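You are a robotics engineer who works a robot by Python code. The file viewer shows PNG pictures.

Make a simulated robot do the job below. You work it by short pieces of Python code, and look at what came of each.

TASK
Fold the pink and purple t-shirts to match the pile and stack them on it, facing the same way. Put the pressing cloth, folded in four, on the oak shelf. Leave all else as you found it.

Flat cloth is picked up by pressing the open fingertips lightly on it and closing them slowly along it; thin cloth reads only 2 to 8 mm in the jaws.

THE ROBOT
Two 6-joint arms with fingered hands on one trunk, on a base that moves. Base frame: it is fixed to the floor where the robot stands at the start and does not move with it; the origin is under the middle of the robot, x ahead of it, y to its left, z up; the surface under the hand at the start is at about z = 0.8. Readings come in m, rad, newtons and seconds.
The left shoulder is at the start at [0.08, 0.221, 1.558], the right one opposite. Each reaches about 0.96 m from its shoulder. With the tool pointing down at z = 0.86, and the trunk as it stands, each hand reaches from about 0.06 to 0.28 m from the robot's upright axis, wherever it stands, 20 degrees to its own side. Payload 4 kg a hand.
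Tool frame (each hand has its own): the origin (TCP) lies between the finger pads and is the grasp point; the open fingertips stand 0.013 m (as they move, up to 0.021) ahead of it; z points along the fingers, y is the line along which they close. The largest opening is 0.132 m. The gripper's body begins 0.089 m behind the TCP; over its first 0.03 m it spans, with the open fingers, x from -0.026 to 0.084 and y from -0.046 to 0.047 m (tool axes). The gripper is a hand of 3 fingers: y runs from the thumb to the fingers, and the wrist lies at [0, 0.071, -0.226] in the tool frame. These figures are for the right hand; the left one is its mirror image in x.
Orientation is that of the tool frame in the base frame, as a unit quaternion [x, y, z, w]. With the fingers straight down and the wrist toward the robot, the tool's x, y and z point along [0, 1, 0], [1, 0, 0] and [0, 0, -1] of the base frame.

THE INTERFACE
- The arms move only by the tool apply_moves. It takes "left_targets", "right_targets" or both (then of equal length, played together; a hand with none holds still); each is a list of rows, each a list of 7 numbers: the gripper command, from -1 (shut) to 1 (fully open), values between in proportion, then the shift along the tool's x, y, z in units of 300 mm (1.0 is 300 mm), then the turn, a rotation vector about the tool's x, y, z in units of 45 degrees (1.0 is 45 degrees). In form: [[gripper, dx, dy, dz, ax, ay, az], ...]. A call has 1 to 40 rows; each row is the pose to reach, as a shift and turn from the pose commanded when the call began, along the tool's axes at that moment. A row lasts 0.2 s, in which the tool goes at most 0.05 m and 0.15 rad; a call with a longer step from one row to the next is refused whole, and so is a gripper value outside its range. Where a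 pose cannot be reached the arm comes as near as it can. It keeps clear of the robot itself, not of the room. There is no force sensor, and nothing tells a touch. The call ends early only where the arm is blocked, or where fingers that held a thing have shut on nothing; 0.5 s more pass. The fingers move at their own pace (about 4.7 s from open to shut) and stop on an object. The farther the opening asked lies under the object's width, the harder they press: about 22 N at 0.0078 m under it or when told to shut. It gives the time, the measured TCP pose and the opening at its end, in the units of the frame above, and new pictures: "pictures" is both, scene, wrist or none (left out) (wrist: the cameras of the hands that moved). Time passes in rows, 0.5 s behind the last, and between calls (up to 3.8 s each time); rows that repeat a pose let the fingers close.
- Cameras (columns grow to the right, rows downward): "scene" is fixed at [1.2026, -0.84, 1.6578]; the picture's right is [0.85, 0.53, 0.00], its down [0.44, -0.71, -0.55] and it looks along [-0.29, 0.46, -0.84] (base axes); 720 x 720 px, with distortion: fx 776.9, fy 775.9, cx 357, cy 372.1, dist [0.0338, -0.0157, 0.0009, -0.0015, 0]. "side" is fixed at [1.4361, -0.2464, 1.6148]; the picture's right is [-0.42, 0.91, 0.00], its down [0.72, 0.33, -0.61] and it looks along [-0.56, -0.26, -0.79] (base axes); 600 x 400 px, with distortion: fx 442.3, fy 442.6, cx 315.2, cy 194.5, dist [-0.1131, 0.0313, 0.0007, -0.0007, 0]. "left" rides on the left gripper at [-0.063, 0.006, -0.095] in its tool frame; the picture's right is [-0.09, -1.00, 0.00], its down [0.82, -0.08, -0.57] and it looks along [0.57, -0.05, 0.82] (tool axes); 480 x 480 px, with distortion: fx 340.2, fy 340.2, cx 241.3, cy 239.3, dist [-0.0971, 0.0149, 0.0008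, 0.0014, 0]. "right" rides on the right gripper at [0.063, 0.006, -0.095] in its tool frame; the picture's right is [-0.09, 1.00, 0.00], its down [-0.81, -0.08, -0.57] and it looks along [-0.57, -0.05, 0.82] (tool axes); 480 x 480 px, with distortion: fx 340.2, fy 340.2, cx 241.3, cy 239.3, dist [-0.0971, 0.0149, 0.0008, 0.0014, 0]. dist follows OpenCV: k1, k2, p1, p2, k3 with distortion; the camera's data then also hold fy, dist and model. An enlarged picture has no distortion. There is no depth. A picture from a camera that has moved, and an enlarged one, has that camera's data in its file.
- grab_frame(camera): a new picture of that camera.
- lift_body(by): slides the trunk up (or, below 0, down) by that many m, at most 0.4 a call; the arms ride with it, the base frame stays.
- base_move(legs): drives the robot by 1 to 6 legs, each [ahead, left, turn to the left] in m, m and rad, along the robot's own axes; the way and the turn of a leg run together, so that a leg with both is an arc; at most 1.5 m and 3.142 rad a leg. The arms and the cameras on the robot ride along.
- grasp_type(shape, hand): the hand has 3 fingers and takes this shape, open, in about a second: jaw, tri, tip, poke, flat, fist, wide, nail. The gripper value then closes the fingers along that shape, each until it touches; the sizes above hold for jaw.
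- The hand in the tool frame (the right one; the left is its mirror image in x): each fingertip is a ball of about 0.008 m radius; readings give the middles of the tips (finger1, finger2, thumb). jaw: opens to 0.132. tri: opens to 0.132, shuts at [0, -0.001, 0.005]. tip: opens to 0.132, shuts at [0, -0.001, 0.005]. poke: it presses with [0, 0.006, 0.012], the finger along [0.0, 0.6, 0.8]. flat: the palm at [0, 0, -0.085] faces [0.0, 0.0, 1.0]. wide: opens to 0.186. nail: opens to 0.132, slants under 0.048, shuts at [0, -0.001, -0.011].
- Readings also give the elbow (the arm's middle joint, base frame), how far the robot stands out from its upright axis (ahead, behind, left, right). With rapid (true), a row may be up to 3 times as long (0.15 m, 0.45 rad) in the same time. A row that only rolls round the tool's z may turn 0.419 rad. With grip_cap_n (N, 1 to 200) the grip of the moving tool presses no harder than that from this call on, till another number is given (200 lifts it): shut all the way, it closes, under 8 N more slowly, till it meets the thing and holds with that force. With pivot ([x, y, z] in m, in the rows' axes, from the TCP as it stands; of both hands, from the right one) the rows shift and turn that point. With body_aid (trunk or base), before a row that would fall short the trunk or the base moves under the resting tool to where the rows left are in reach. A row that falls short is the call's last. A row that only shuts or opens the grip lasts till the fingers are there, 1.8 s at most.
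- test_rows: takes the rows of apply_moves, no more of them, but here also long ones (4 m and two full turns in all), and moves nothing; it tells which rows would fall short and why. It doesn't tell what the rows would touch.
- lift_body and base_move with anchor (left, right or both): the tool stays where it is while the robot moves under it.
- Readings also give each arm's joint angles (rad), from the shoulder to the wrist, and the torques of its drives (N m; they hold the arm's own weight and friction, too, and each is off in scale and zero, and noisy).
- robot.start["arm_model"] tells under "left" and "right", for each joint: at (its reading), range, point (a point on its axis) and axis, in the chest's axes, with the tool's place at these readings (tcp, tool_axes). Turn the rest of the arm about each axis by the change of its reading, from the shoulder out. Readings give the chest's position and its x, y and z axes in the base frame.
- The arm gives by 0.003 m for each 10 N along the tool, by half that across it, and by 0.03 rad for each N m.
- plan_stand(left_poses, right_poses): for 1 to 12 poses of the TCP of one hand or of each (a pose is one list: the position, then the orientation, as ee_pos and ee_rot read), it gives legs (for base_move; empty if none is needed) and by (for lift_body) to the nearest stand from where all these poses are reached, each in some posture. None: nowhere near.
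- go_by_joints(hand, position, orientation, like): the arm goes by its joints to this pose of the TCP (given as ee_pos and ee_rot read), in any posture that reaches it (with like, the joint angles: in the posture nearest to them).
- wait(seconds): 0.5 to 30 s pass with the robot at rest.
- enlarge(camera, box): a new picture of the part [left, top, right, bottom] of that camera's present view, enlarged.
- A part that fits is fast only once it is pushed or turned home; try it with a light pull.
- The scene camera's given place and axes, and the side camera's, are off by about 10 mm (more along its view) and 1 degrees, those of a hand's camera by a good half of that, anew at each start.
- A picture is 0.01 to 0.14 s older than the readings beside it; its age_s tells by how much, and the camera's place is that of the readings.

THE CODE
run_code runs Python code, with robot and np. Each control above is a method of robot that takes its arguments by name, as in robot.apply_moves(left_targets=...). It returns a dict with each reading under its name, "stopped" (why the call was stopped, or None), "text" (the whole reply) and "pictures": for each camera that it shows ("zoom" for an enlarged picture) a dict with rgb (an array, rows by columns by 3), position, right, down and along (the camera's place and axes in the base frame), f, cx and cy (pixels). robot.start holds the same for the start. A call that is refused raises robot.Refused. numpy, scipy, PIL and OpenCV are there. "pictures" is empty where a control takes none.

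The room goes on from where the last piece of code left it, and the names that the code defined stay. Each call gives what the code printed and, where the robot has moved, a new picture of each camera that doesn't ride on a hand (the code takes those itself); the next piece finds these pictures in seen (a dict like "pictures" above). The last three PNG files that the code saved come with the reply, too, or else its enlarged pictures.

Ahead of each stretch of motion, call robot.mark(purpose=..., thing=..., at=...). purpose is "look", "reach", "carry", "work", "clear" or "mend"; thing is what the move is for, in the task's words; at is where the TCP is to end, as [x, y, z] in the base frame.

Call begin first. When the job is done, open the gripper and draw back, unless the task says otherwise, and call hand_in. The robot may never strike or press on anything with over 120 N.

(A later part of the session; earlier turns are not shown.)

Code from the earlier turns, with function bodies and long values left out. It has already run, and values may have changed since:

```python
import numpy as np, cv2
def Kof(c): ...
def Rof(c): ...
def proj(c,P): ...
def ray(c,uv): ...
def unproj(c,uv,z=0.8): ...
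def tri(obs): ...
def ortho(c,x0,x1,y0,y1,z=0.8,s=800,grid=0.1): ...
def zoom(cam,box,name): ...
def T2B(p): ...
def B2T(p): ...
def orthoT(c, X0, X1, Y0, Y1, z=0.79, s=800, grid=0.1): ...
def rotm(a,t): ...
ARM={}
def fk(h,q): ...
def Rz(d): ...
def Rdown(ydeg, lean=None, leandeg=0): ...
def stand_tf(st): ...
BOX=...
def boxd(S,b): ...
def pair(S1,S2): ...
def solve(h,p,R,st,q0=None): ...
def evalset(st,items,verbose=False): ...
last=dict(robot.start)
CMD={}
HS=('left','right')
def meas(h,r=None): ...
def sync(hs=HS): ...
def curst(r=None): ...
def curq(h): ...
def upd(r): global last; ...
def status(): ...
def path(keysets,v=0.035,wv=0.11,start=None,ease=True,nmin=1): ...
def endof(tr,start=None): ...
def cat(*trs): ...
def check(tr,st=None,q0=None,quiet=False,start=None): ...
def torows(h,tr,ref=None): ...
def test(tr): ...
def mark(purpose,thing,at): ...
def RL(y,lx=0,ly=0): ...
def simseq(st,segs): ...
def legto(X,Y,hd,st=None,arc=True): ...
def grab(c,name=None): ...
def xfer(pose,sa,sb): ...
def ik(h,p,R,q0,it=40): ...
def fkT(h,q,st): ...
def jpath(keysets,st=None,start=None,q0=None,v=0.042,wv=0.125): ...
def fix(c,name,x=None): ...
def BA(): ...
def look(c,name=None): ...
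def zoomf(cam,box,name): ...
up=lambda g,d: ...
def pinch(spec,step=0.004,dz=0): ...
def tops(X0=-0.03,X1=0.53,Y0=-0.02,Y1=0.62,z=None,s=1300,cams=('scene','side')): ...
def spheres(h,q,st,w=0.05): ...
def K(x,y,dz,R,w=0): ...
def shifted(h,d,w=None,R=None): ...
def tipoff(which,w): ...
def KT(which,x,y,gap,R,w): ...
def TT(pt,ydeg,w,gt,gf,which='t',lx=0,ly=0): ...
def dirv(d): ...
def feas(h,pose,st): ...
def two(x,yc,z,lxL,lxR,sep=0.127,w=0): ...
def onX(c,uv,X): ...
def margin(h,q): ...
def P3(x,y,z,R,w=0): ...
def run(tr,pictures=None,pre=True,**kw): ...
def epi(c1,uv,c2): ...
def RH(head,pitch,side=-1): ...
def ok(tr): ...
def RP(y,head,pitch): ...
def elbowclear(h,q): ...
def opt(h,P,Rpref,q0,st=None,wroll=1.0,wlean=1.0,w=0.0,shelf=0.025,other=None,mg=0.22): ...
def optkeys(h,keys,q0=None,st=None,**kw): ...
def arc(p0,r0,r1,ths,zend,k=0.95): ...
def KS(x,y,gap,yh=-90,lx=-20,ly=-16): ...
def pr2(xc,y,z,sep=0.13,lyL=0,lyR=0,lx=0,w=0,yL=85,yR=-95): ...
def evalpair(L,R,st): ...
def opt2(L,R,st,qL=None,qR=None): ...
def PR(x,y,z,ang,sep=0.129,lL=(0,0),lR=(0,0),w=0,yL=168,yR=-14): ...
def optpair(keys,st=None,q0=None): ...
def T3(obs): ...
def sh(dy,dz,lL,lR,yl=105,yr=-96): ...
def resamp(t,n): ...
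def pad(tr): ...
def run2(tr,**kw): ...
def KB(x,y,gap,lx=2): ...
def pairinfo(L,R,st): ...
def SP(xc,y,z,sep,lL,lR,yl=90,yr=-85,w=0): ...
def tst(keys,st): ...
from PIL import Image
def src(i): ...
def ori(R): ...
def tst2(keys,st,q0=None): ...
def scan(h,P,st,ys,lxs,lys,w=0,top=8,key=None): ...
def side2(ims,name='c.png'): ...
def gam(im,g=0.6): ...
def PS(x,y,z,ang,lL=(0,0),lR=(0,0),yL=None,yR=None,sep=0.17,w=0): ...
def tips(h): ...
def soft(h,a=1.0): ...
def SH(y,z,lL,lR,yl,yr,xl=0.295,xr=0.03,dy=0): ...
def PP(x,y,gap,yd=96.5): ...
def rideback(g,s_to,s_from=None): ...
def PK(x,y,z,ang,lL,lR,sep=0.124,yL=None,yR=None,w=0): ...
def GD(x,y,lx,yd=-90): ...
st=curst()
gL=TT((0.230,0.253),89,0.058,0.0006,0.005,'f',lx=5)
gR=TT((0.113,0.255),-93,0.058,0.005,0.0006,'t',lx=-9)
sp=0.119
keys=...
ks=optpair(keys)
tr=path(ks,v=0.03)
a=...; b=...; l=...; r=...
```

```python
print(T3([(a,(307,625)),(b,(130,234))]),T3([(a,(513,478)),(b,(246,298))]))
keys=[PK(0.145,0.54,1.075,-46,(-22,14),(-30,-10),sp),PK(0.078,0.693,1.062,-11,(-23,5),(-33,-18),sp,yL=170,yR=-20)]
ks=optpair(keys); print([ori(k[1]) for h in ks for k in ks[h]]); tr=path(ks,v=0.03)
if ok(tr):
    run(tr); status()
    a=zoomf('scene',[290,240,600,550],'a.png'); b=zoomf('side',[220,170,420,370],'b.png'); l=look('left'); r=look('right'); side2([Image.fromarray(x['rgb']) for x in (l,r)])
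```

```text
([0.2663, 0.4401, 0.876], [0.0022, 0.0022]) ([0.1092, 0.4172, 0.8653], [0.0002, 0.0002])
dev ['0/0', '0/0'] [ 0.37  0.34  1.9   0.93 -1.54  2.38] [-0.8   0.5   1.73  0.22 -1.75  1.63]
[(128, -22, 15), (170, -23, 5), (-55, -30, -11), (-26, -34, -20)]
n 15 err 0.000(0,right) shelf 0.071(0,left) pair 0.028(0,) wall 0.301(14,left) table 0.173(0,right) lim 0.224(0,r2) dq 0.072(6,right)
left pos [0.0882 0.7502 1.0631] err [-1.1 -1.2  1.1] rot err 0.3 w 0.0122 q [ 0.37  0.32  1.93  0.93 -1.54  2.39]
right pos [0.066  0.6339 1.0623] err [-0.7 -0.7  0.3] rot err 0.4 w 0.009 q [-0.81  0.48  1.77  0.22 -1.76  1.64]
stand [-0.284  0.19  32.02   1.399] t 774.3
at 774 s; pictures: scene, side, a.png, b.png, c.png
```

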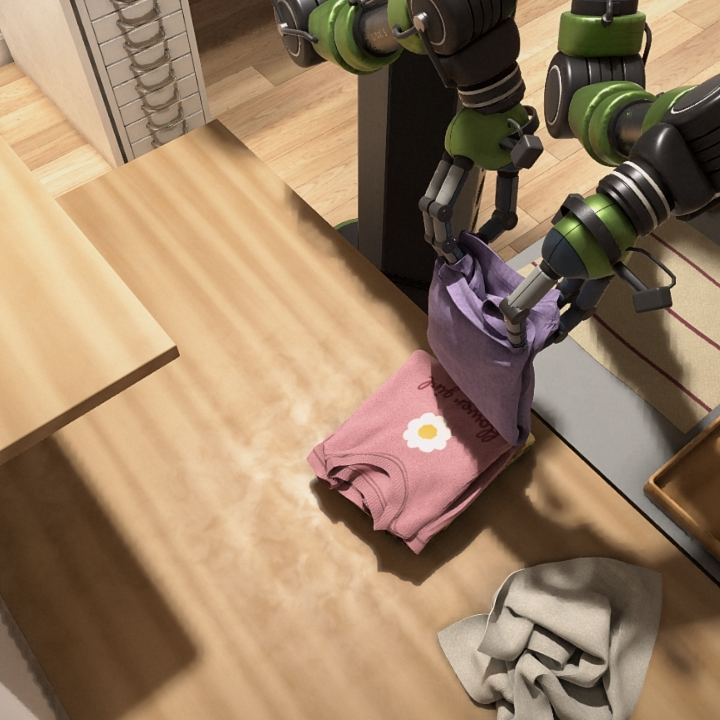

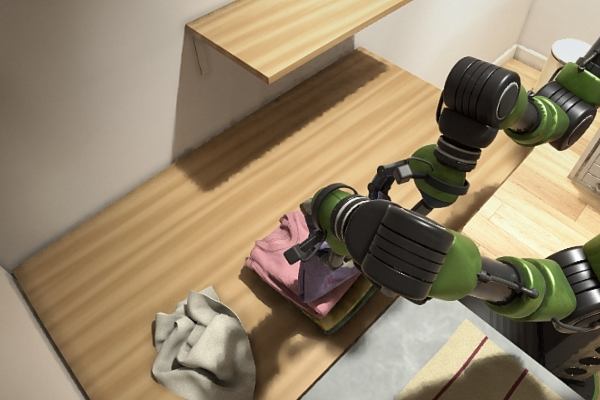

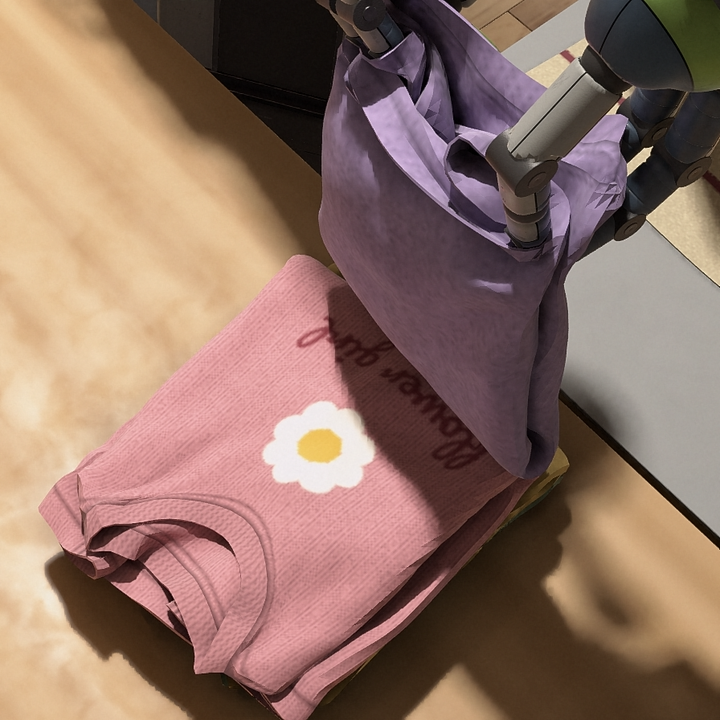

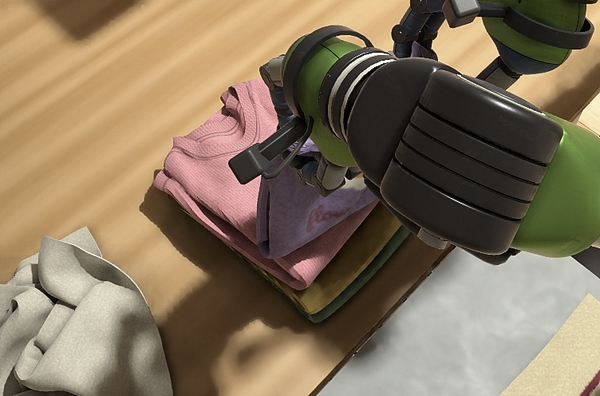

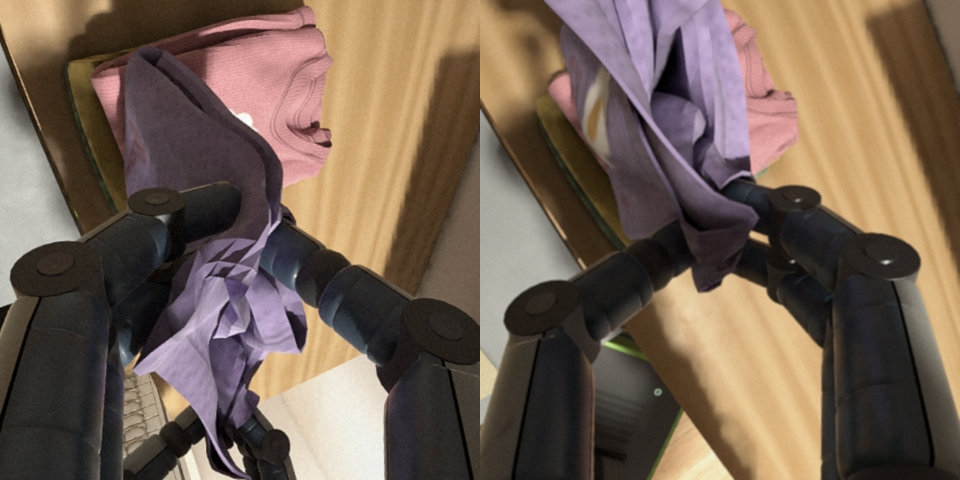

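```python
print(T3([(a,(535,479)),(b,(270,258))]),T3([(a,(535,479)),(l,(146,46))]))
for z in (0.88,0.895,0.91): print(z,B2T(unproj(r,np.array([[150,238]]),z)).round(3).tolist(),B2T(unproj(a,np.array([[322,235],[340,272]]),z)).round(3).tolist())
print('pink',T3([(a,(300,255)),(r,(133,215))]), B2T(unproj(a,np.array([[300,256]]),0.861)).round(3),B2T(unproj(b,np.array([[303,288]]),0.862)).round(3))
```

```text
([0.0882, 0.783, 0.8895], [0.001, 0.001]) ([0.0914, 0.7883, 0.896], [0.0026, 0.0026])
0.88 [[0.05, 0.632, 0.88]] [[0.067, 0.608, 0.88], [0.076, 0.632, 0.88]]
0.895 [[0.05, 0.633, 0.895]] [[0.075, 0.615, 0.895], [0.083, 0.638, 0.895]]
0.91 [[0.049, 0.635, 0.91]] [[0.083, 0.622, 0.91], [0.091, 0.645, 0.91]]
pink ([0.067, 0.6334, 0.8801], [0.0291, 0.0291]) [[0.076 0.602 0.861]] [[0.055 0.773 0.862]]
at 774 s; pictures: none, as the robot has not moved
```

```python
keys=[PK(0.061,0.685,1.039,3,(-22,4),(-33,-19),sp,yL=179,yR=-16),PK(0.116,0.690,1.004,5,(-17,4),(-24,-15),sp,yL=180,yR=-10),PK(0.168,0.696,0.950,6,(-9,3),(-14,-14),sp,yL=181,yR=-5),PK(0.200,0.700,0.910,7,(0,3),(-8,-14),sp,yL=182,yR=-2)]
ks=optpair(keys); print([ori(k[1]) for h in ks for k in ks[h]])
tr=path(ks,v=0.022)
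if ok(tr):
    run(tr); status()
    l=look('left'); r=look('right'); side2([Image.fromarray(x['rgb']) for x in (l,r)])
    a=zoomf('scene',[290,300,570,580],'a.png'); b=zoomf('side',[220,170,420,370],'b.png')
```

```text
dev ['0/0', '0/1', '0/2', '0/3'] [ 0.09  0.56  1.21  0.44 -1.23  2.51] [-0.43  0.77  0.84  0.64 -1.68  0.96]
[(180, -22, 4), (-179, -17, 4), (-179, -9, 3), (-178, 0, 3), (-23, -34, -21), (-15, -25, -17), (-7, -14, -16), (-3, -8, -17)]
n 13 err 0.000(10,right) shelf 0.063(12,right) pair 0.025(10,) wall 0.297(12,left) table 0.116(12,right) lim 0.220(5,r4) dq 0.128(10,right)
left pos [0.1918 0.7579 0.9109] err [-0.9 -1.1  0.9] rot err 0.5 w 0.0111 q [ 0.09  0.54  1.27  0.43 -1.25  2.52]
right pos [0.2071 0.6398 0.9105] err [-0.2 -1.1  0.5] rot err 0.2 w 0.009 q [-0.43  0.73  0.92  0.63 -1.71  0.99]
stand [-0.284  0.19  32.02   1.399] t 777.8
at 778 s; pictures: scene, side, c.png, a.png, b.png
```

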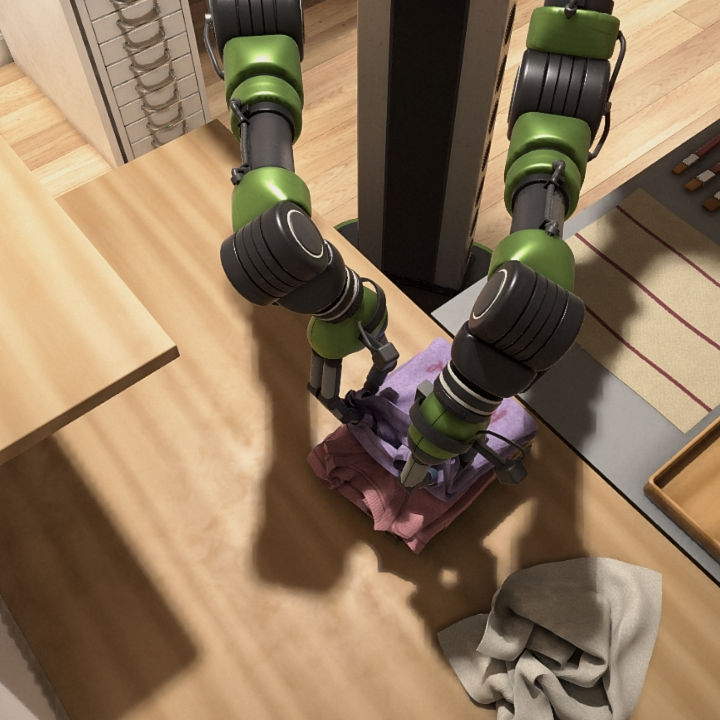

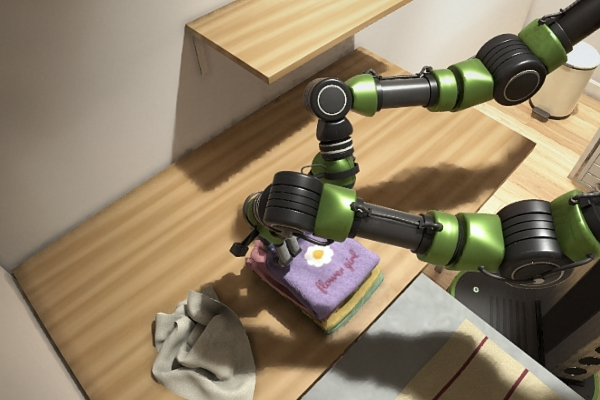

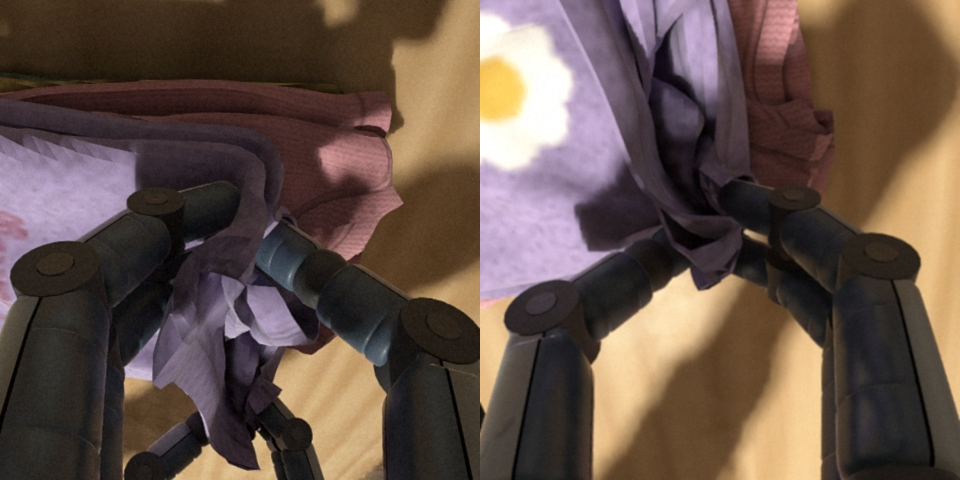

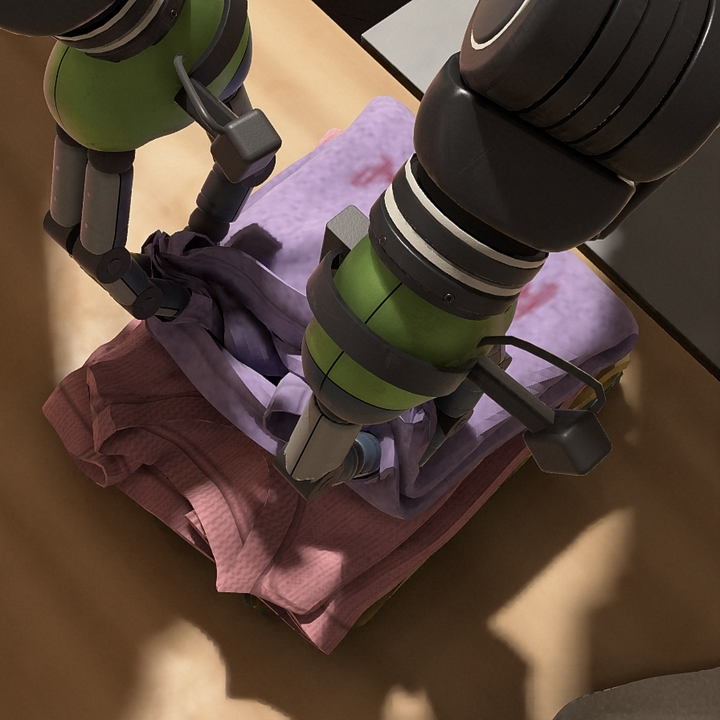

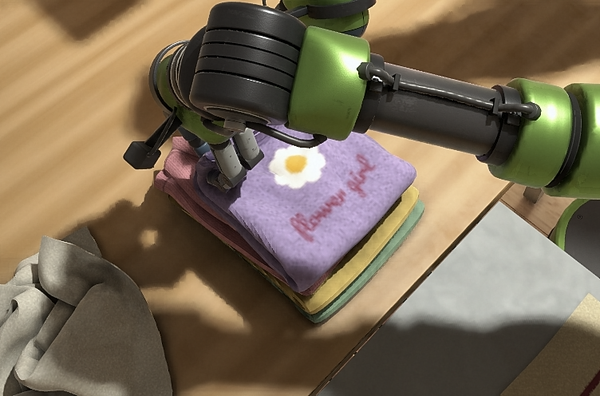

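```python
k1=optpair([PK(0.211,0.701,0.892,6,(9,3),(-7,-15),sp,yL=182,yR=-1)])
t1=path(k1,v=0.015,wv=0.06); e=endof(t1); d=np.r_[dirv(5),0]
t2=path({h:[(e[h][0]+d*0.014+np.array([0,0,0.002]),e[h][1],0.032)] for h in HS},start=e,nmin=8,ease=False)
q,_=check(cat(t1,t2),quiet=True)
k3=optpair([PK(0.247,0.704,0.897,5,(6,3),(-12,-16),sp,yL=182,yR=-3,w=0.032),PK(0.266,0.705,0.903,5,(2,3),(-17,-16),sp,yL=181,yR=-4,w=0.034),PK(0.266,0.705,0.928,4,(-4,3),(-17,-16),sp,yL=180,yR=-4,w=0.044),PK(0.235,0.70,0.975,3,(-12,3),(-21,-16),yL=180,yR=-6,w=0.05)],q0=q)
t3=path(k3,start=endof(t2),v=0.018)
if ok(cat(t1,t2,t3)):
    run(t1); mark('clear','purple t-shirt',tuple(k3['right'][-1][0])); run(cat(t2,t3)); status()
    l=look('left'); r=look('right'); side2([Image.fromarray(x['rgb']) for x in (l,r)])
    a=zoomf('scene',[290,300,570,580],'a.png'); b=zoomf('side',[220,170,420,370],'b.png')
```

```text
dev ['0/1'] [ 0.05  0.7   0.94  0.34 -1.22  2.54] [-0.41  0.83  0.68  0.63 -1.62  0.88]
dev ['0/0', '0/0', '0/0', '0/0'] [ 0.11  0.58  1.32  0.59 -1.19  2.48] [-0.45  0.72  1.13  0.47 -1.74  1.11]
n 22 err 0.000(4,left) shelf 0.033(15,right) pair 0.024(1,) wall 0.291(17,left) table 0.098(4,left) lim 0.271(21,r4) dq 0.135(17,left)
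left pos [0.2307 0.7615 0.9757] err [-1.1 -0.4  0.7] rot err 0.4 w 0.0473 q [ 0.1   0.56  1.37  0.57 -1.21  2.5 ]
right pos [0.238  0.6368 0.9758] err [-0.2 -1.3  0.8] rot err 0.3 w 0.0481 q [-0.45  0.69  1.19  0.47 -1.76  1.12]
stand [-0.284  0.19  32.02   1.399] t 783.2
at 783 s; pictures: scene, side, c.png, a.png, b.png
```

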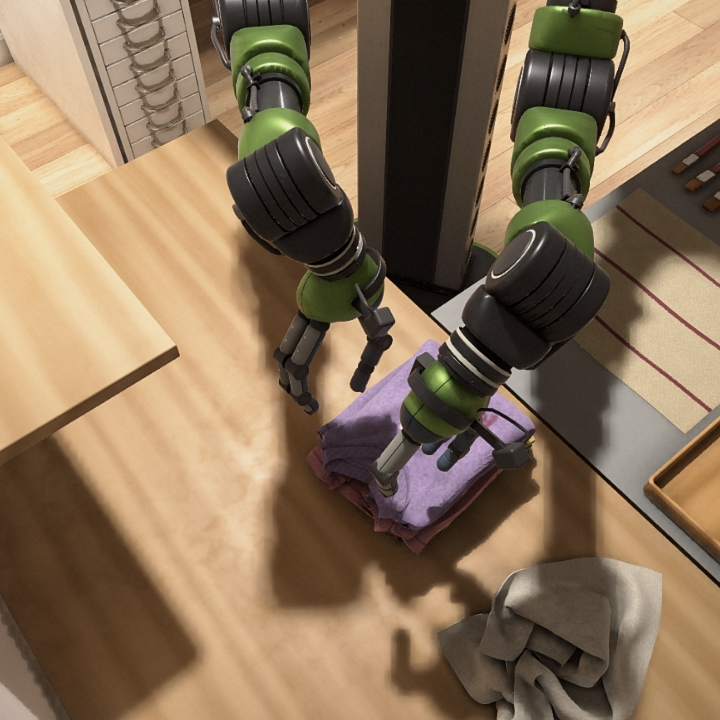

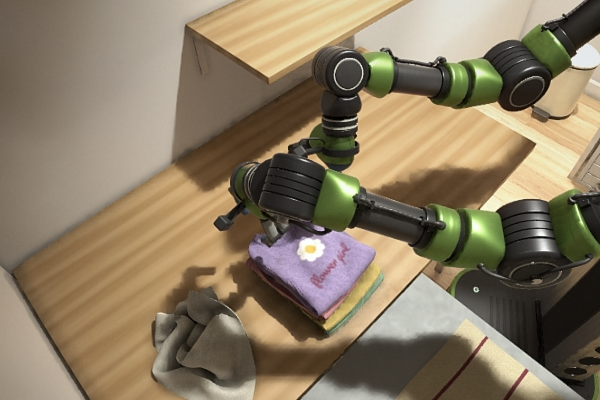

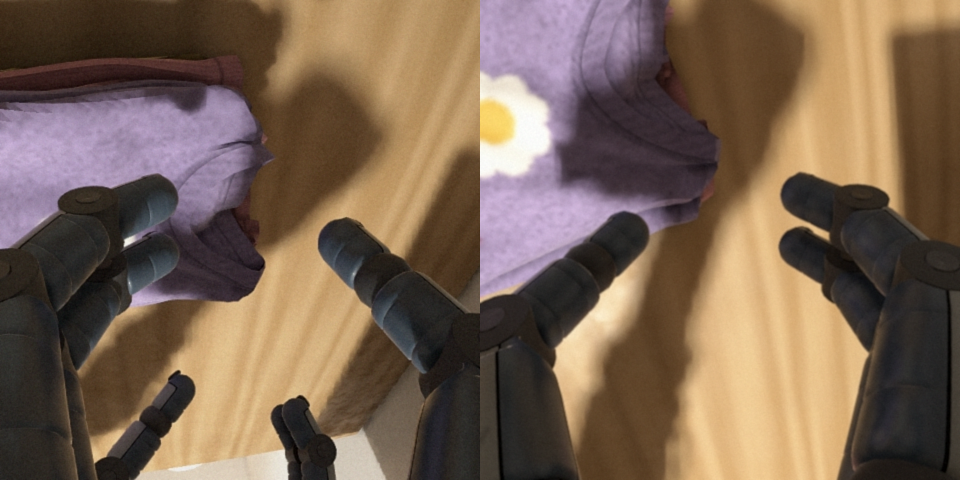

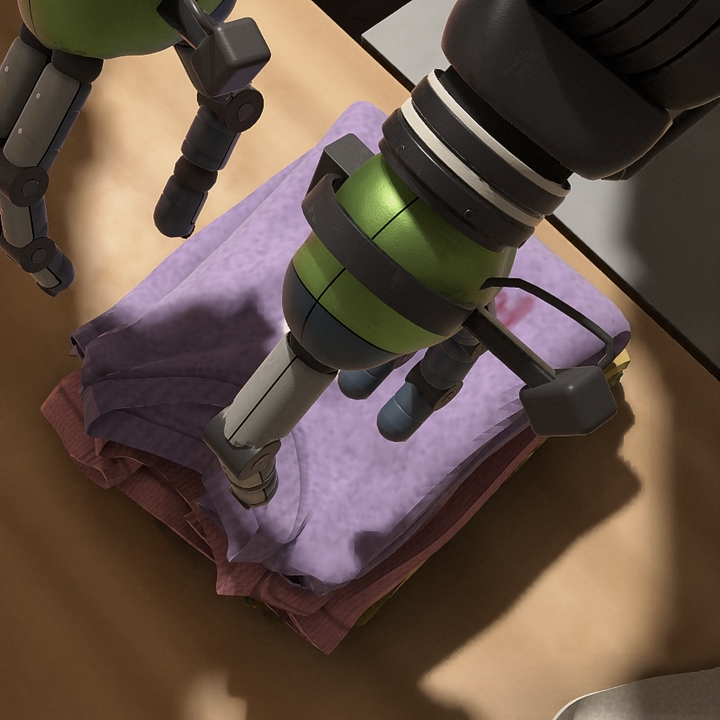

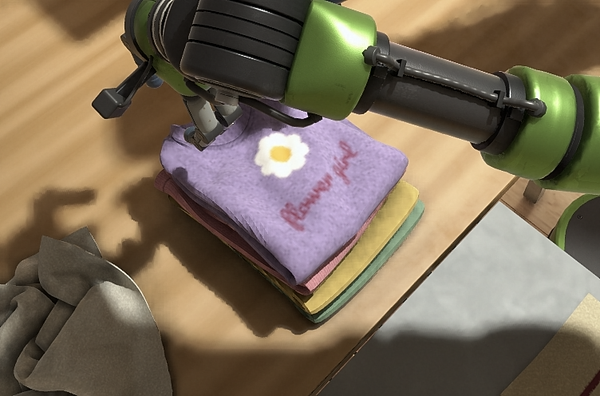

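```python
print('fold L',T3([(a,(629,335)),(b,(298,279))]),'fold R',T3([(a,(358,102)),(b,(408,159))]),'flower',B2T(unproj(b,np.array([[281,154]]),0.89)).round(3))
a=zoomf('scene',[420,520,680,720],'a.png'); b=zoomf('side',[130,270,280,400],'b.png')
side2([orthoT(x,-0.02,0.40,0.80,1.16,0.81,1400,0.05) for x in (a,b)],'c.png')
```

```text
fold L ([0.0578, 0.7775, 0.8837], [0.0008, 0.0008]) fold R ([0.0675, 0.61, 0.8841], [0.0011, 0.0011]) flower [[0.158 0.698 0.89 ]]
at 783 s; pictures: a.png, b.png, c.png
```

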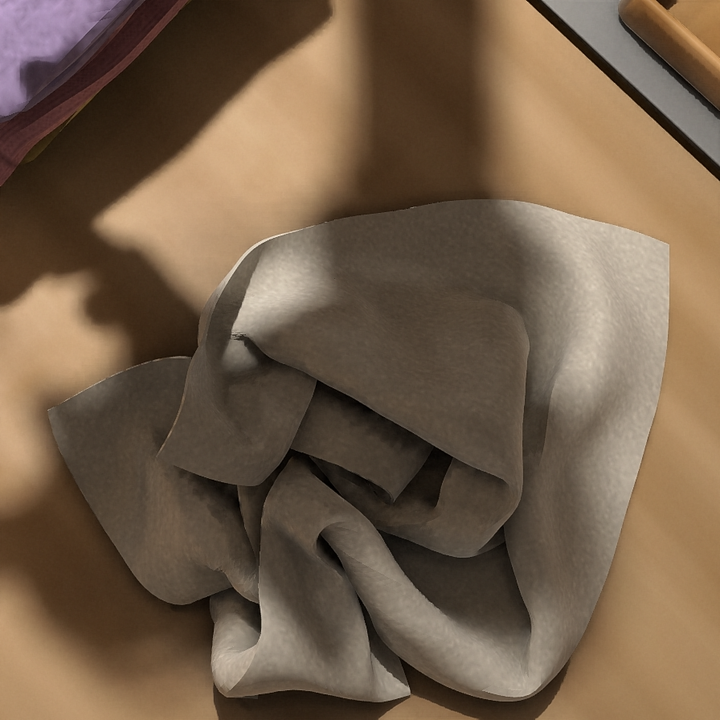

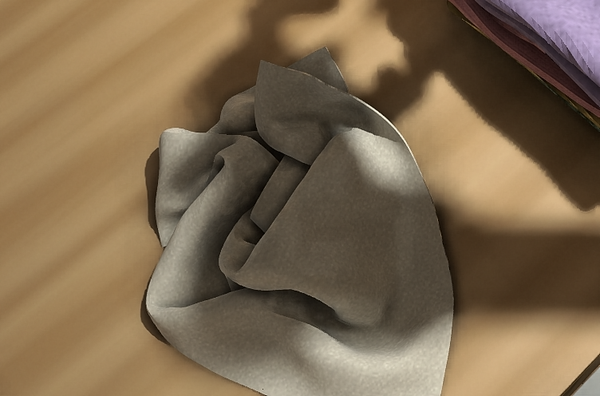

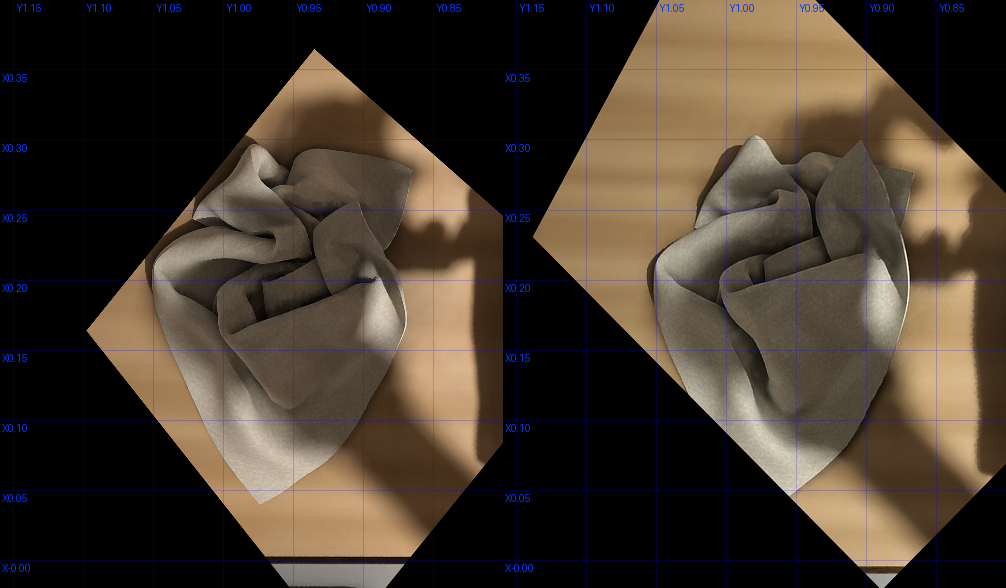

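```python
print('C',T3([(a,(159,457)),(b,(261,60))]),'B',T3([(a,(48,410)),(b,(325,47))]),'D?',T3([(a,(410,695)),(b,(165,246))]))
print('A',B2T(unproj(a,np.array([[668,244]]),0.803)).round(4),'peak',T3([(a,(238,335)),(b,(338,127))]),T3([(a,(505,484)),(b,(236,276))]),T3([(a,(250,485)),(b,(262,138))]))
print({k:v for k,v in last.items() if 'out' in k or 'ahead' in k or 'robot' in k})
print(BOX)
st=curst()
for hd in (45,55,65,75):
  for cz in (1.25,1.32,1.39):
    s=(st[0],st[1],hd,cz); res=[]
    for lean in (20,30,40,50,60):
        for y in range(-180,180,30):
            R=Rdown(y,245,lean); q,e=solve('right',np.array([0.26,0.915,0.865]),R,s)
            if e<1e-3 and margin('right',q)>0.2: res.append((lean,y))
    print(hd,cz,res[:12])
```

```text
C ([0.2709, 0.9105, 0.8608], [0.0003, 0.0003]) B ([0.2778, 0.8661, 0.8067], [0.0006, 0.0006]) D? ([0.2418, 1.023, 0.7999], [0.0006, 0.0006])
A [[0.0366 0.9747 0.803 ]] peak ([0.2099, 0.8973, 0.8364], [0.0029, 0.0029]) ([0.1747, 0.9981, 0.8433], [0.0031, 0.0031]) ([0.243, 0.9373, 0.8282], [0.0014, 0.0014])
{"left joints allow a turn about the tool's z of": [1.745, -0.349], "right joints allow a turn about the tool's z of": [1.745, -0.698], 'robot x, y, heading': [0.7254, 0.1486, -1.361], 'stands out': [0.8, 0.29, 0.34, 0.32]}
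{'shelf': ([0.362, -0.05, 1.104], [0.64, 0.598, 1.127]), 'wall': ([0.625, -2, 0], [1, 2, 3]), 'wall2': ([-1, 1.15, 0], [1, 2, 3]), 'table': ([0, 0.01, 0.7], [0.62, 1.15, 0.801]), 'pile': ([0.03, 0.6, 0.8], [0.26, 0.785, 0.875])}
45 1.25 []
45 1.32 []
45 1.39 []
55 1.25 [(30, -120), (30, -90), (40, -150), (40, -120), (40, -90), (40, -60), (50, -180), (50, -150), (50, -120), (50, -90), (50, -60), (50, -30)]
55 1.32 []
55 1.39 []
65 1.25 [(20, -150), (20, -90), (20, -60), (30, -180), (30, -150), (30, -90), (30, -60), (30, -30), (40, -180), (40, -150), (40, -120), (40, -90)]
65 1.32 [(20, -120), (30, -150), (30, -120), (30, -90), (30, -60), (40, -180), (40, -150), (40, -120), (40, -90), (40, -60), (40, -30), (50, -180)]
65 1.39 []
75 1.25 [(20, -180), (20, -150), (20, -90), (20, -60), (20, -30), (30, -180), (30, -150), (30, -90), (30, -60), (30, -30), (30, 0), (30, 120)]
75 1.32 [(20, -180), (20, -150), (20, -90), (20, -60), (30, -180), (30, -150), (30, -90), (30, -60), (30, -30), (30, 150), (40, -180), (40, -150)]
75 1.39 [(20, -120), (20, -90), (30, -150), (30, -120), (30, -90), (30, -60), (40, -180), (40, -150), (40, -120), (40, -90), (40, -60), (40, -30)]
at 783 s; pictures: none, as the robot has not moved
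```

```python
BOX['pile']=([0.03,0.595,0.8],[0.28,0.80,0.90])
print(ARM['left']['rng'].round(2).tolist())
for cz in (1.40,1.36,1.32,1.28):
    s=(st[0],st[1],st[2],cz); out=[]
    for y,wh in ((213,'t'),(203,'t'),(193,'t'),(33,'f'),(20,'f')):
        for lx in (0,8):
            g=TT((0.082,0.974),y,0.05,0.0005,0.0005,wh,lx=lx*0.55*(1),ly=-lx*0.83); out.append('%d/%d:%s'%(y,lx,feas('left',g,s)))
    print(cz,out)
```

```text
[[-1.87, 1.87], [-1.15, 2.16], [0.03, 2.57], [-2.86, 2.86], [-2.01, 2.01], [-3.0, 3.0]]
1.4 ['213/0:0.45/5', '213/8:0.35/5', '203/0:0.56/2', '203/8:0.63/5', '193/0:0.37/2', '193/8:0.63/2', '33/0:X2', '33/8:X2', '20/0:X2', '20/8:X2']
1.36 ['213/0:0.38/5', '213/8:0.32/5', '203/0:0.62/5', '203/8:0.57/5', '193/0:0.68/2', '193/8:0.81/5', '33/0:X2', '33/8:X2', '20/0:X2', '20/8:X2']
1.32 ['213/0:0.33/5', '213/8:0.30/5', '203/0:0.56/5', '203/8:0.53/5', '193/0:0.77/5', '193/8:0.75/5', '33/0:X4', '33/8:X4', '20/0:X2', '20/8:X2']
1.28 ['213/0:0.30/5', '213/8:0.28/5', '203/0:0.51/5', '203/8:0.50/5', '193/0:0.71/5', '193/8:0.70/5', '33/0:X4', '33/8:X4', '20/0:X4', '20/8:X4']
at 783 s; pictures: none, as the robot has not moved
```

```python
gL=TT((0.082,0.974),207,0.05,0.0005,0.0005,'t')
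kl=optkeys('left',[P3(0.16,0.87,0.975,RL(192,-10,-4),0.05),(gL[0]+np.array([0,-0.004,0.085]),RL(206,-3,-3),0.05)])
kr=optkeys('right',[P3(0.20,0.54,0.995,RL(-12,-25,-12),0.05),P3(0.15,0.42,1.0,RL(-22,-30,-10),0.05)])
tr=path({'left':kl,'right':kr},v=0.038)
if ok(tr):
    mark('reach','pressing cloth, near corner',tuple(gL[0])); run(tr); status()
    l=look('left','l.png'); a=zoomf('scene',[290,300,570,580],'a.png'); b=zoomf('side',[220,170,420,370],'b.png')
```

```text
left dev [0, 0] q [ 0.45  0.59  1.12  0.41 -1.05  2.5 ]
right dev [9, 9] q [-0.46  0.01  2.22  0.33 -1.79  1.44]
n 10 err 0.000(9,right) shelf 0.106(0,right) pair 0.044(0,) wall 0.120(9,left) table 0.108(9,left) lim 0.202(6,r4) dq 0.180(2,right)
left pos [0.0507 0.954  0.9006] err [-2.  -1.1  1.6] rot err 0.3 w 0.0473 q [ 0.45  0.56  1.18  0.41 -1.08  2.51]
right pos [0.1492 0.419  1.0005] err [-0.8 -1.   0.5] rot err 0.1 w 0.0481 q [-0.46 -0.    2.25  0.33 -1.8   1.44]
stand [-0.284  0.19  32.02   1.399] t 785.7
at 786 s; pictures: scene, side, l.png, a.png, b.png
```

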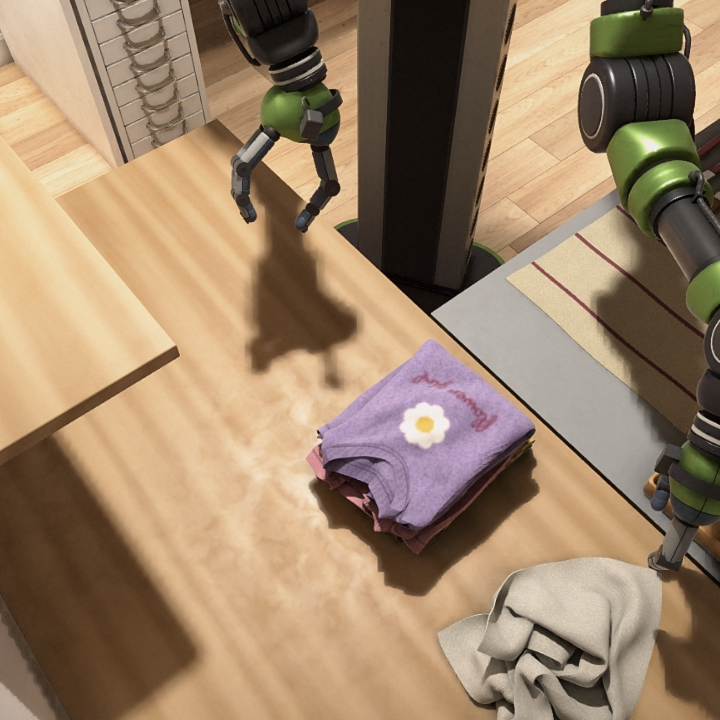

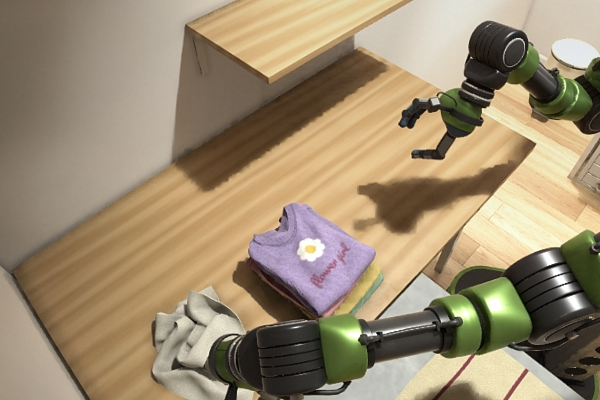

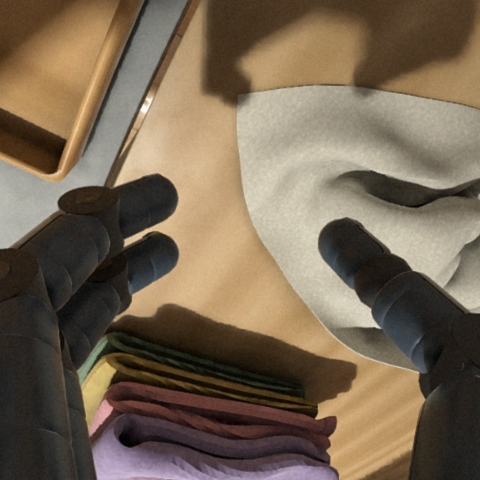

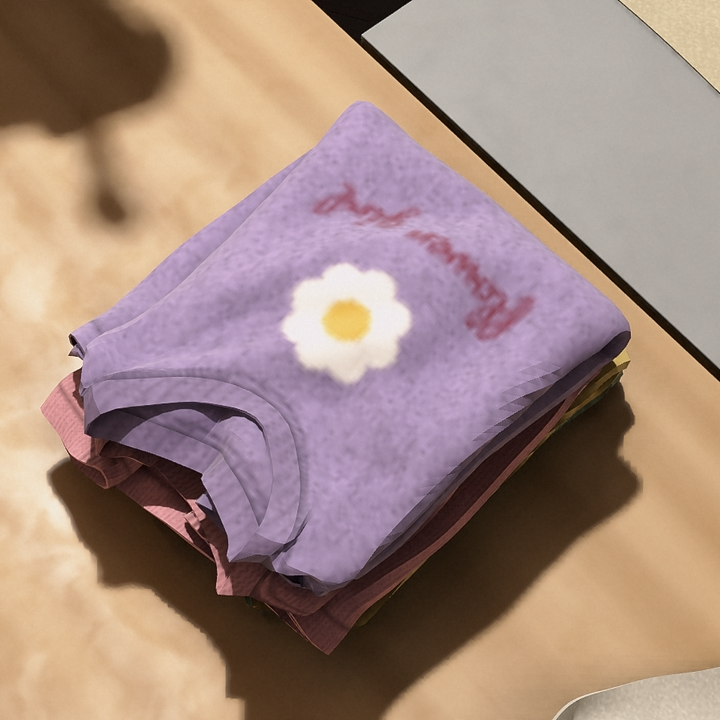

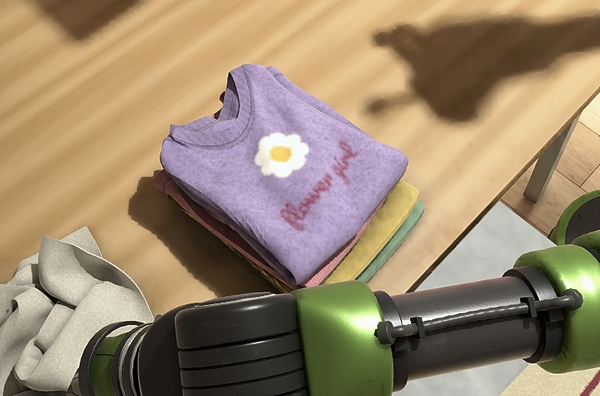

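```python
P=B2T(unproj(l,np.array([[237,95],[240,160],[250,215],[330,84],[400,93]]),0.803)); print(P.round(4))
A=P[0]; n=np.r_[dirv(28)]; e1=np.r_[dirv(-62)]
inner=A[:2]+0.026*e1+0.036*n; print(inner)
gL=TT(inner,208,0.046,0.0004,0.0003,'t')
tr=path({'left':[up(gL,0.03),gL]},v=0.018)
if ok(tr):
    run(tr); print(tips('left')); status(); l0=look('left','l.png')
```

```text
[[0.0349 0.9799 0.803 ]
 [0.0557 0.9491 0.803 ]
 [0.0811 0.9202 0.803 ]
 [0.075  1.0111 0.803 ]
 [0.1122 1.0293 0.803 ]]
[0.0789 0.9738]
n 7 err 0.000(4,left) shelf 0.181(0,right) pair 0.259(0,) wall 0.111(6,left) table 0.026(6,left) lim 0.506(0,l5) dq 0.104(3,left)
[[0.0159 0.9548 0.8117]
 [0.0274 0.9332 0.8105]
 [0.0788 0.9745 0.8103]]
left pos [0.05   0.9586 0.816 ] err [-1.6 -0.7  2.2] rot err 0.4 w 0.0458 q [ 0.44  0.67  0.76  0.41 -0.86  2.45]
right pos [0.1498 0.419  1.0011] err [-0.2 -1.   1.1] rot err 0.2 w 0.0481 q [-0.46 -0.    2.25  0.33 -1.8   1.44]
stand [-0.284  0.19  32.02   1.399] t 787.6
at 788 s; pictures: scene, side, l.png
```

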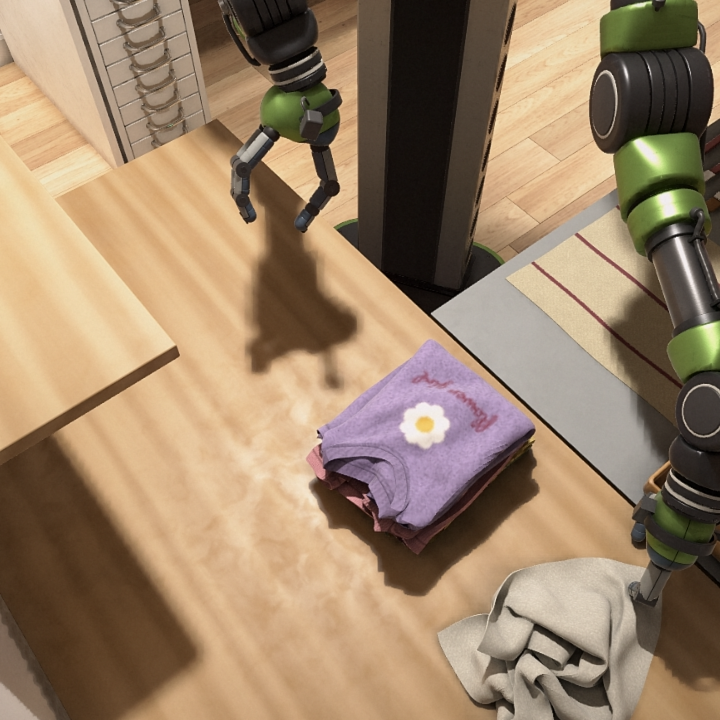

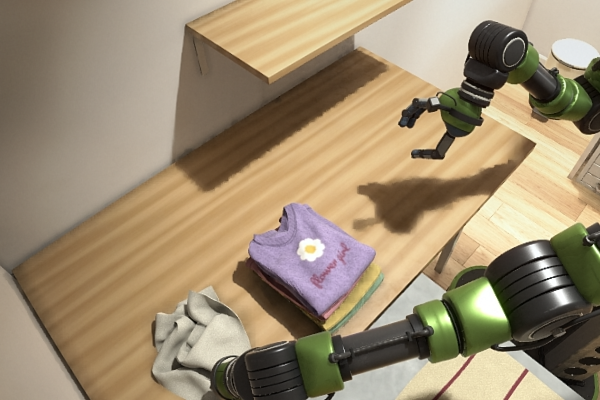

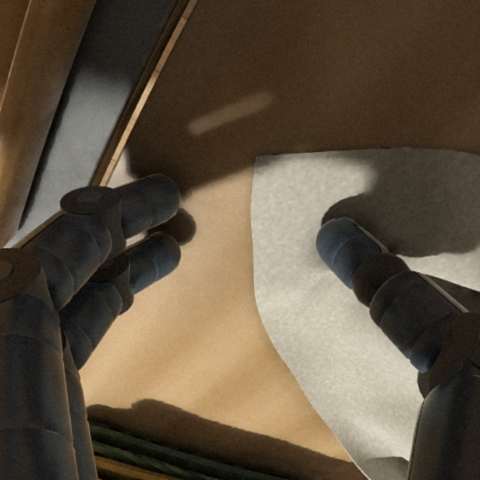

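```python
run(pinch({'left':-0.7}),grip_cap_n=18); status(); l=look('left','l.png')
```

```text
left pos [0.0628 0.9658 0.8157] err [-1.8 -0.4  1.9] rot err 0.4 w 0.0 q [ 0.43  0.74  0.63  0.43 -0.79  2.43]
right pos [0.1497 0.4189 1.0012] err [-0.3 -1.1  1.2] rot err 0.2 w 0.0481 q [-0.46 -0.    2.25  0.33 -1.8   1.44]
stand [-0.284  0.19  32.02   1.399] t 790.8
at 791 s; pictures: scene, side, l.png
```

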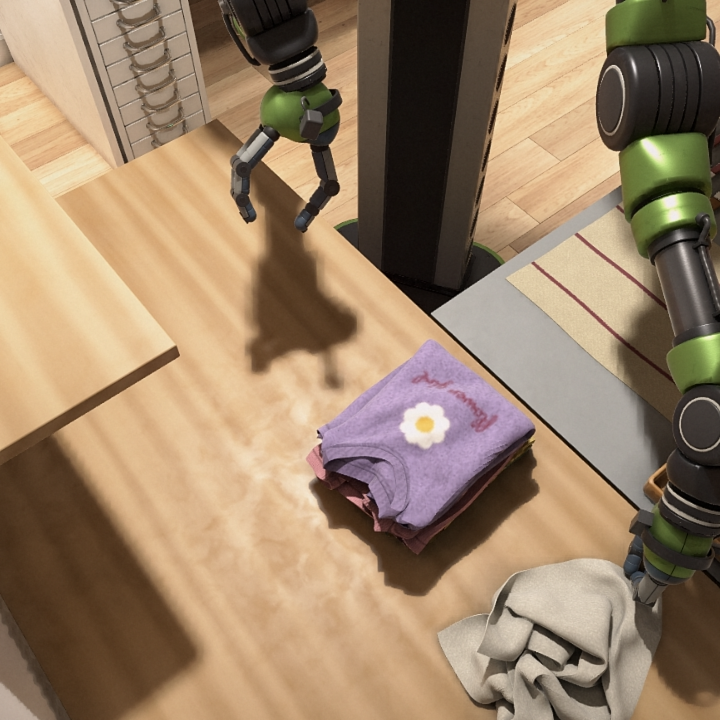

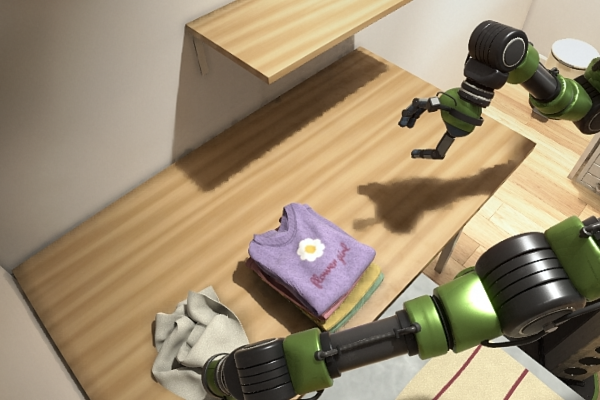

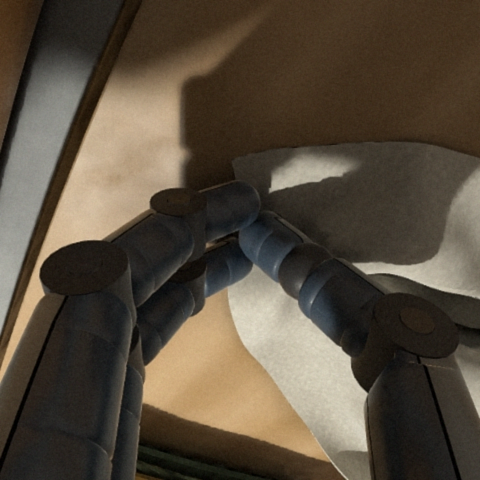

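```python
P=B2T(unproj(l,np.array([[232,162],[228,285],[237,335],[300,147],[400,141]]),0.803)); print(P.round(4)); print(tips('left'))
z=zoomf('left',[160,110,380,330],'a.png'); z2=zoomf('scene',[590,530,710,650],'b.png')
```

```text
[[0.043  0.9825 0.803 ]
 [0.0712 0.9354 0.803 ]
 [0.092  0.9106 0.803 ]
 [0.0585 0.9992 0.803 ]
 [0.0839 1.0194 0.803 ]]
[[0.0525 0.9744 0.8104]
 [0.0636 0.9532 0.8098]
 [0.0669 0.9682 0.8107]]
at 791 s; pictures: a.png, b.png
```

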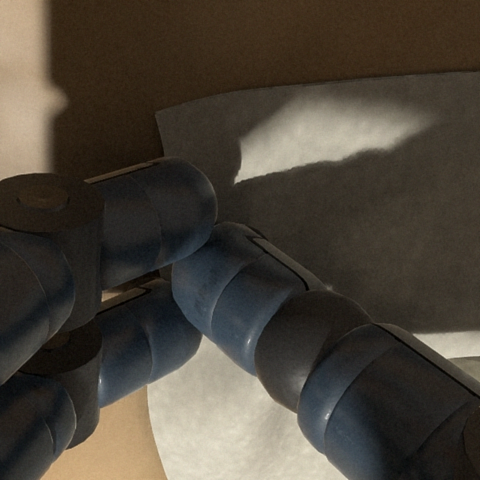

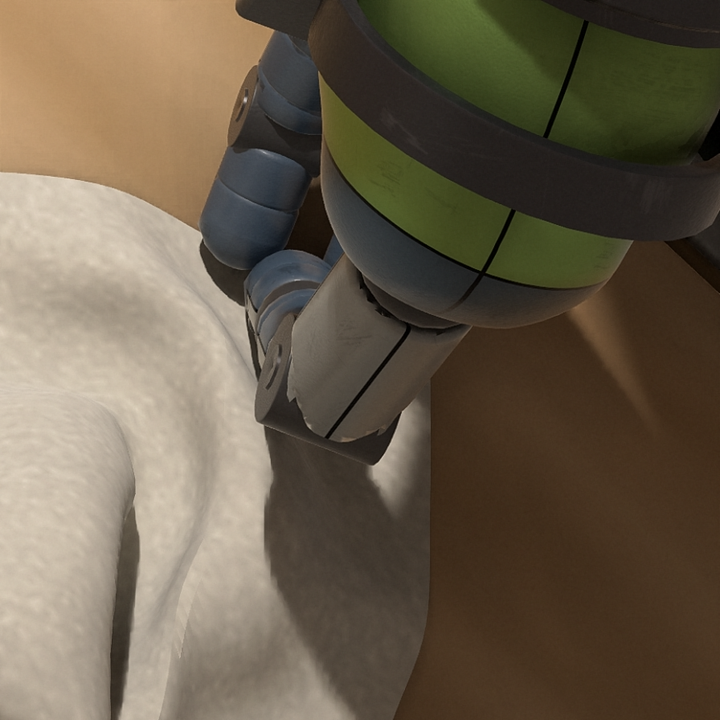

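```python
gL=TT((0.0615,0.9665),210,0.036,-0.0018,-0.0018,'f')
p0,R0,_=CMD['left']
t1=path({'left':[(p0+np.array([0.002,0.001,0.008]),R0,0.006),up(gL,0.010),gL]},v=0.006,nmin=10)
if ok(t1):
    mark('mend','pressing cloth, near corner',tuple(gL[0])); run(t1); print(tips('left')); status(); l0=look('left')
    run(pinch({'left':0.0},step=0.003),grip_cap_n=18); status(); l=look('left'); side2([Image.fromarray(x['rgb']) for x in (l0,l)])
```

```text
n 10 err 0.012(9,left) shelf 0.181(0,right) pair 0.269(1,) wall 0.098(4,left) table 0.028(0,left) lim 0.177(4,l2) dq 0.208(4,left)
left hand would fall short: row 9, 10 (row 9: the arm is stretched; short by 0.006 m and 0.0 rad; the last pose is in reach with the trunk moved by -0.15 m; with body_aid the robot looks for a place from which the rows are in reach)
left fingertips at the last pose, as now bent (base frame): [[1.353, -0.458, 0.808], [1.329, -0.462, 0.808], [1.343, -0.47, 0.809]]
at 791 s; pictures: scene, side
```

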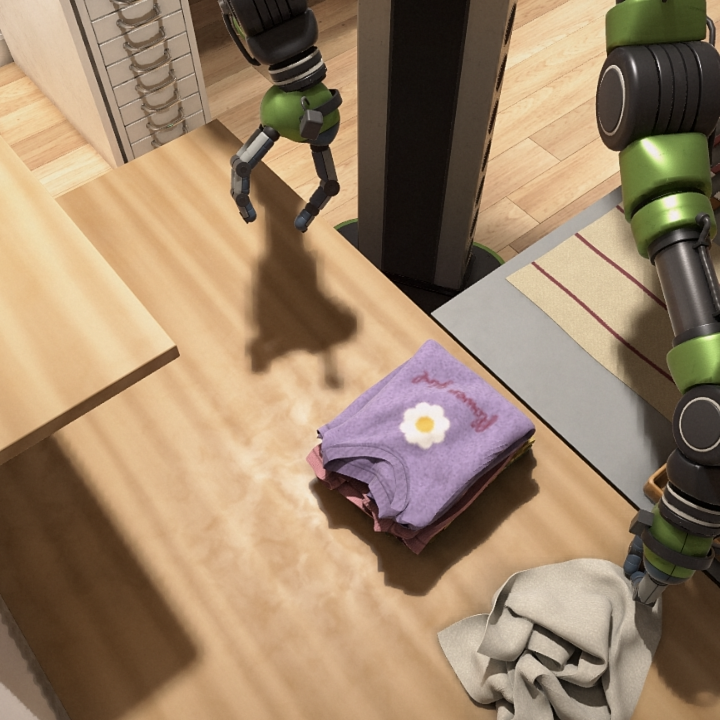

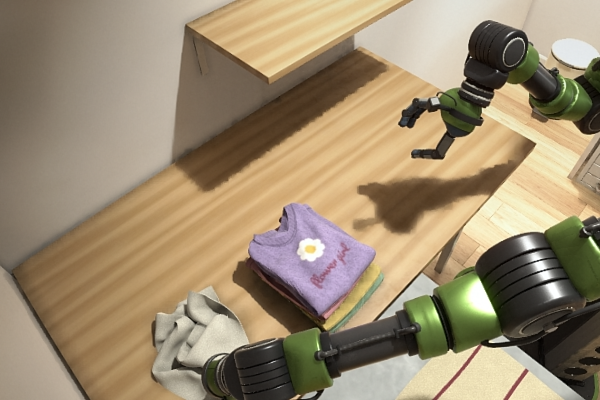

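```python
t1=path({'left':[(p0+np.array([0.002,0.001,0.015]),R0,0.01),up(gL,0.055)]},v=0.012,nmin=7)
if ok(t1):
    mark('mend','pressing cloth, near corner',tuple(gL[0])); run(t1); upd(robot.lift_body(by=-0.04)); sync()
    t2=path({'left':[gL]},v=0.008)
    if ok(t2):
        run(t2); print(tips('left')); status(); l0=look('left','l.png')
```

```text
n 7 err 0.000(0,left) shelf 0.181(0,right) pair 0.267(3,) wall 0.092(6,left) table 0.029(0,left) lim 0.470(0,l2) dq 0.127(0,left)
n 5 err 0.000(4,left) shelf 0.194(0,right) pair 0.269(0,) wall 0.092(4,left) table 0.024(4,left) lim 0.412(4,l2) dq 0.102(0,left)
[[0.0556 0.9765 0.811 ]
 [0.0684 0.9568 0.8103]
 [0.1075 0.9931 0.81  ]]
left pos [0.0849 0.9799 0.8146] err [0.8 0.4 2.9] rot err 0.3 w 0.0365 q [ 0.41  0.84  0.56  0.39 -0.81  2.51]
right pos [0.1496 0.4182 0.9613] err [-0.3 -0.7 -0.6] rot err 0.0 w 0.0481 q [-0.46 -0.    2.24  0.33 -1.79  1.44]
stand [-0.284  0.19  32.02   1.36 ] t 795.1
at 795 s; pictures: scene, side, l.png
```

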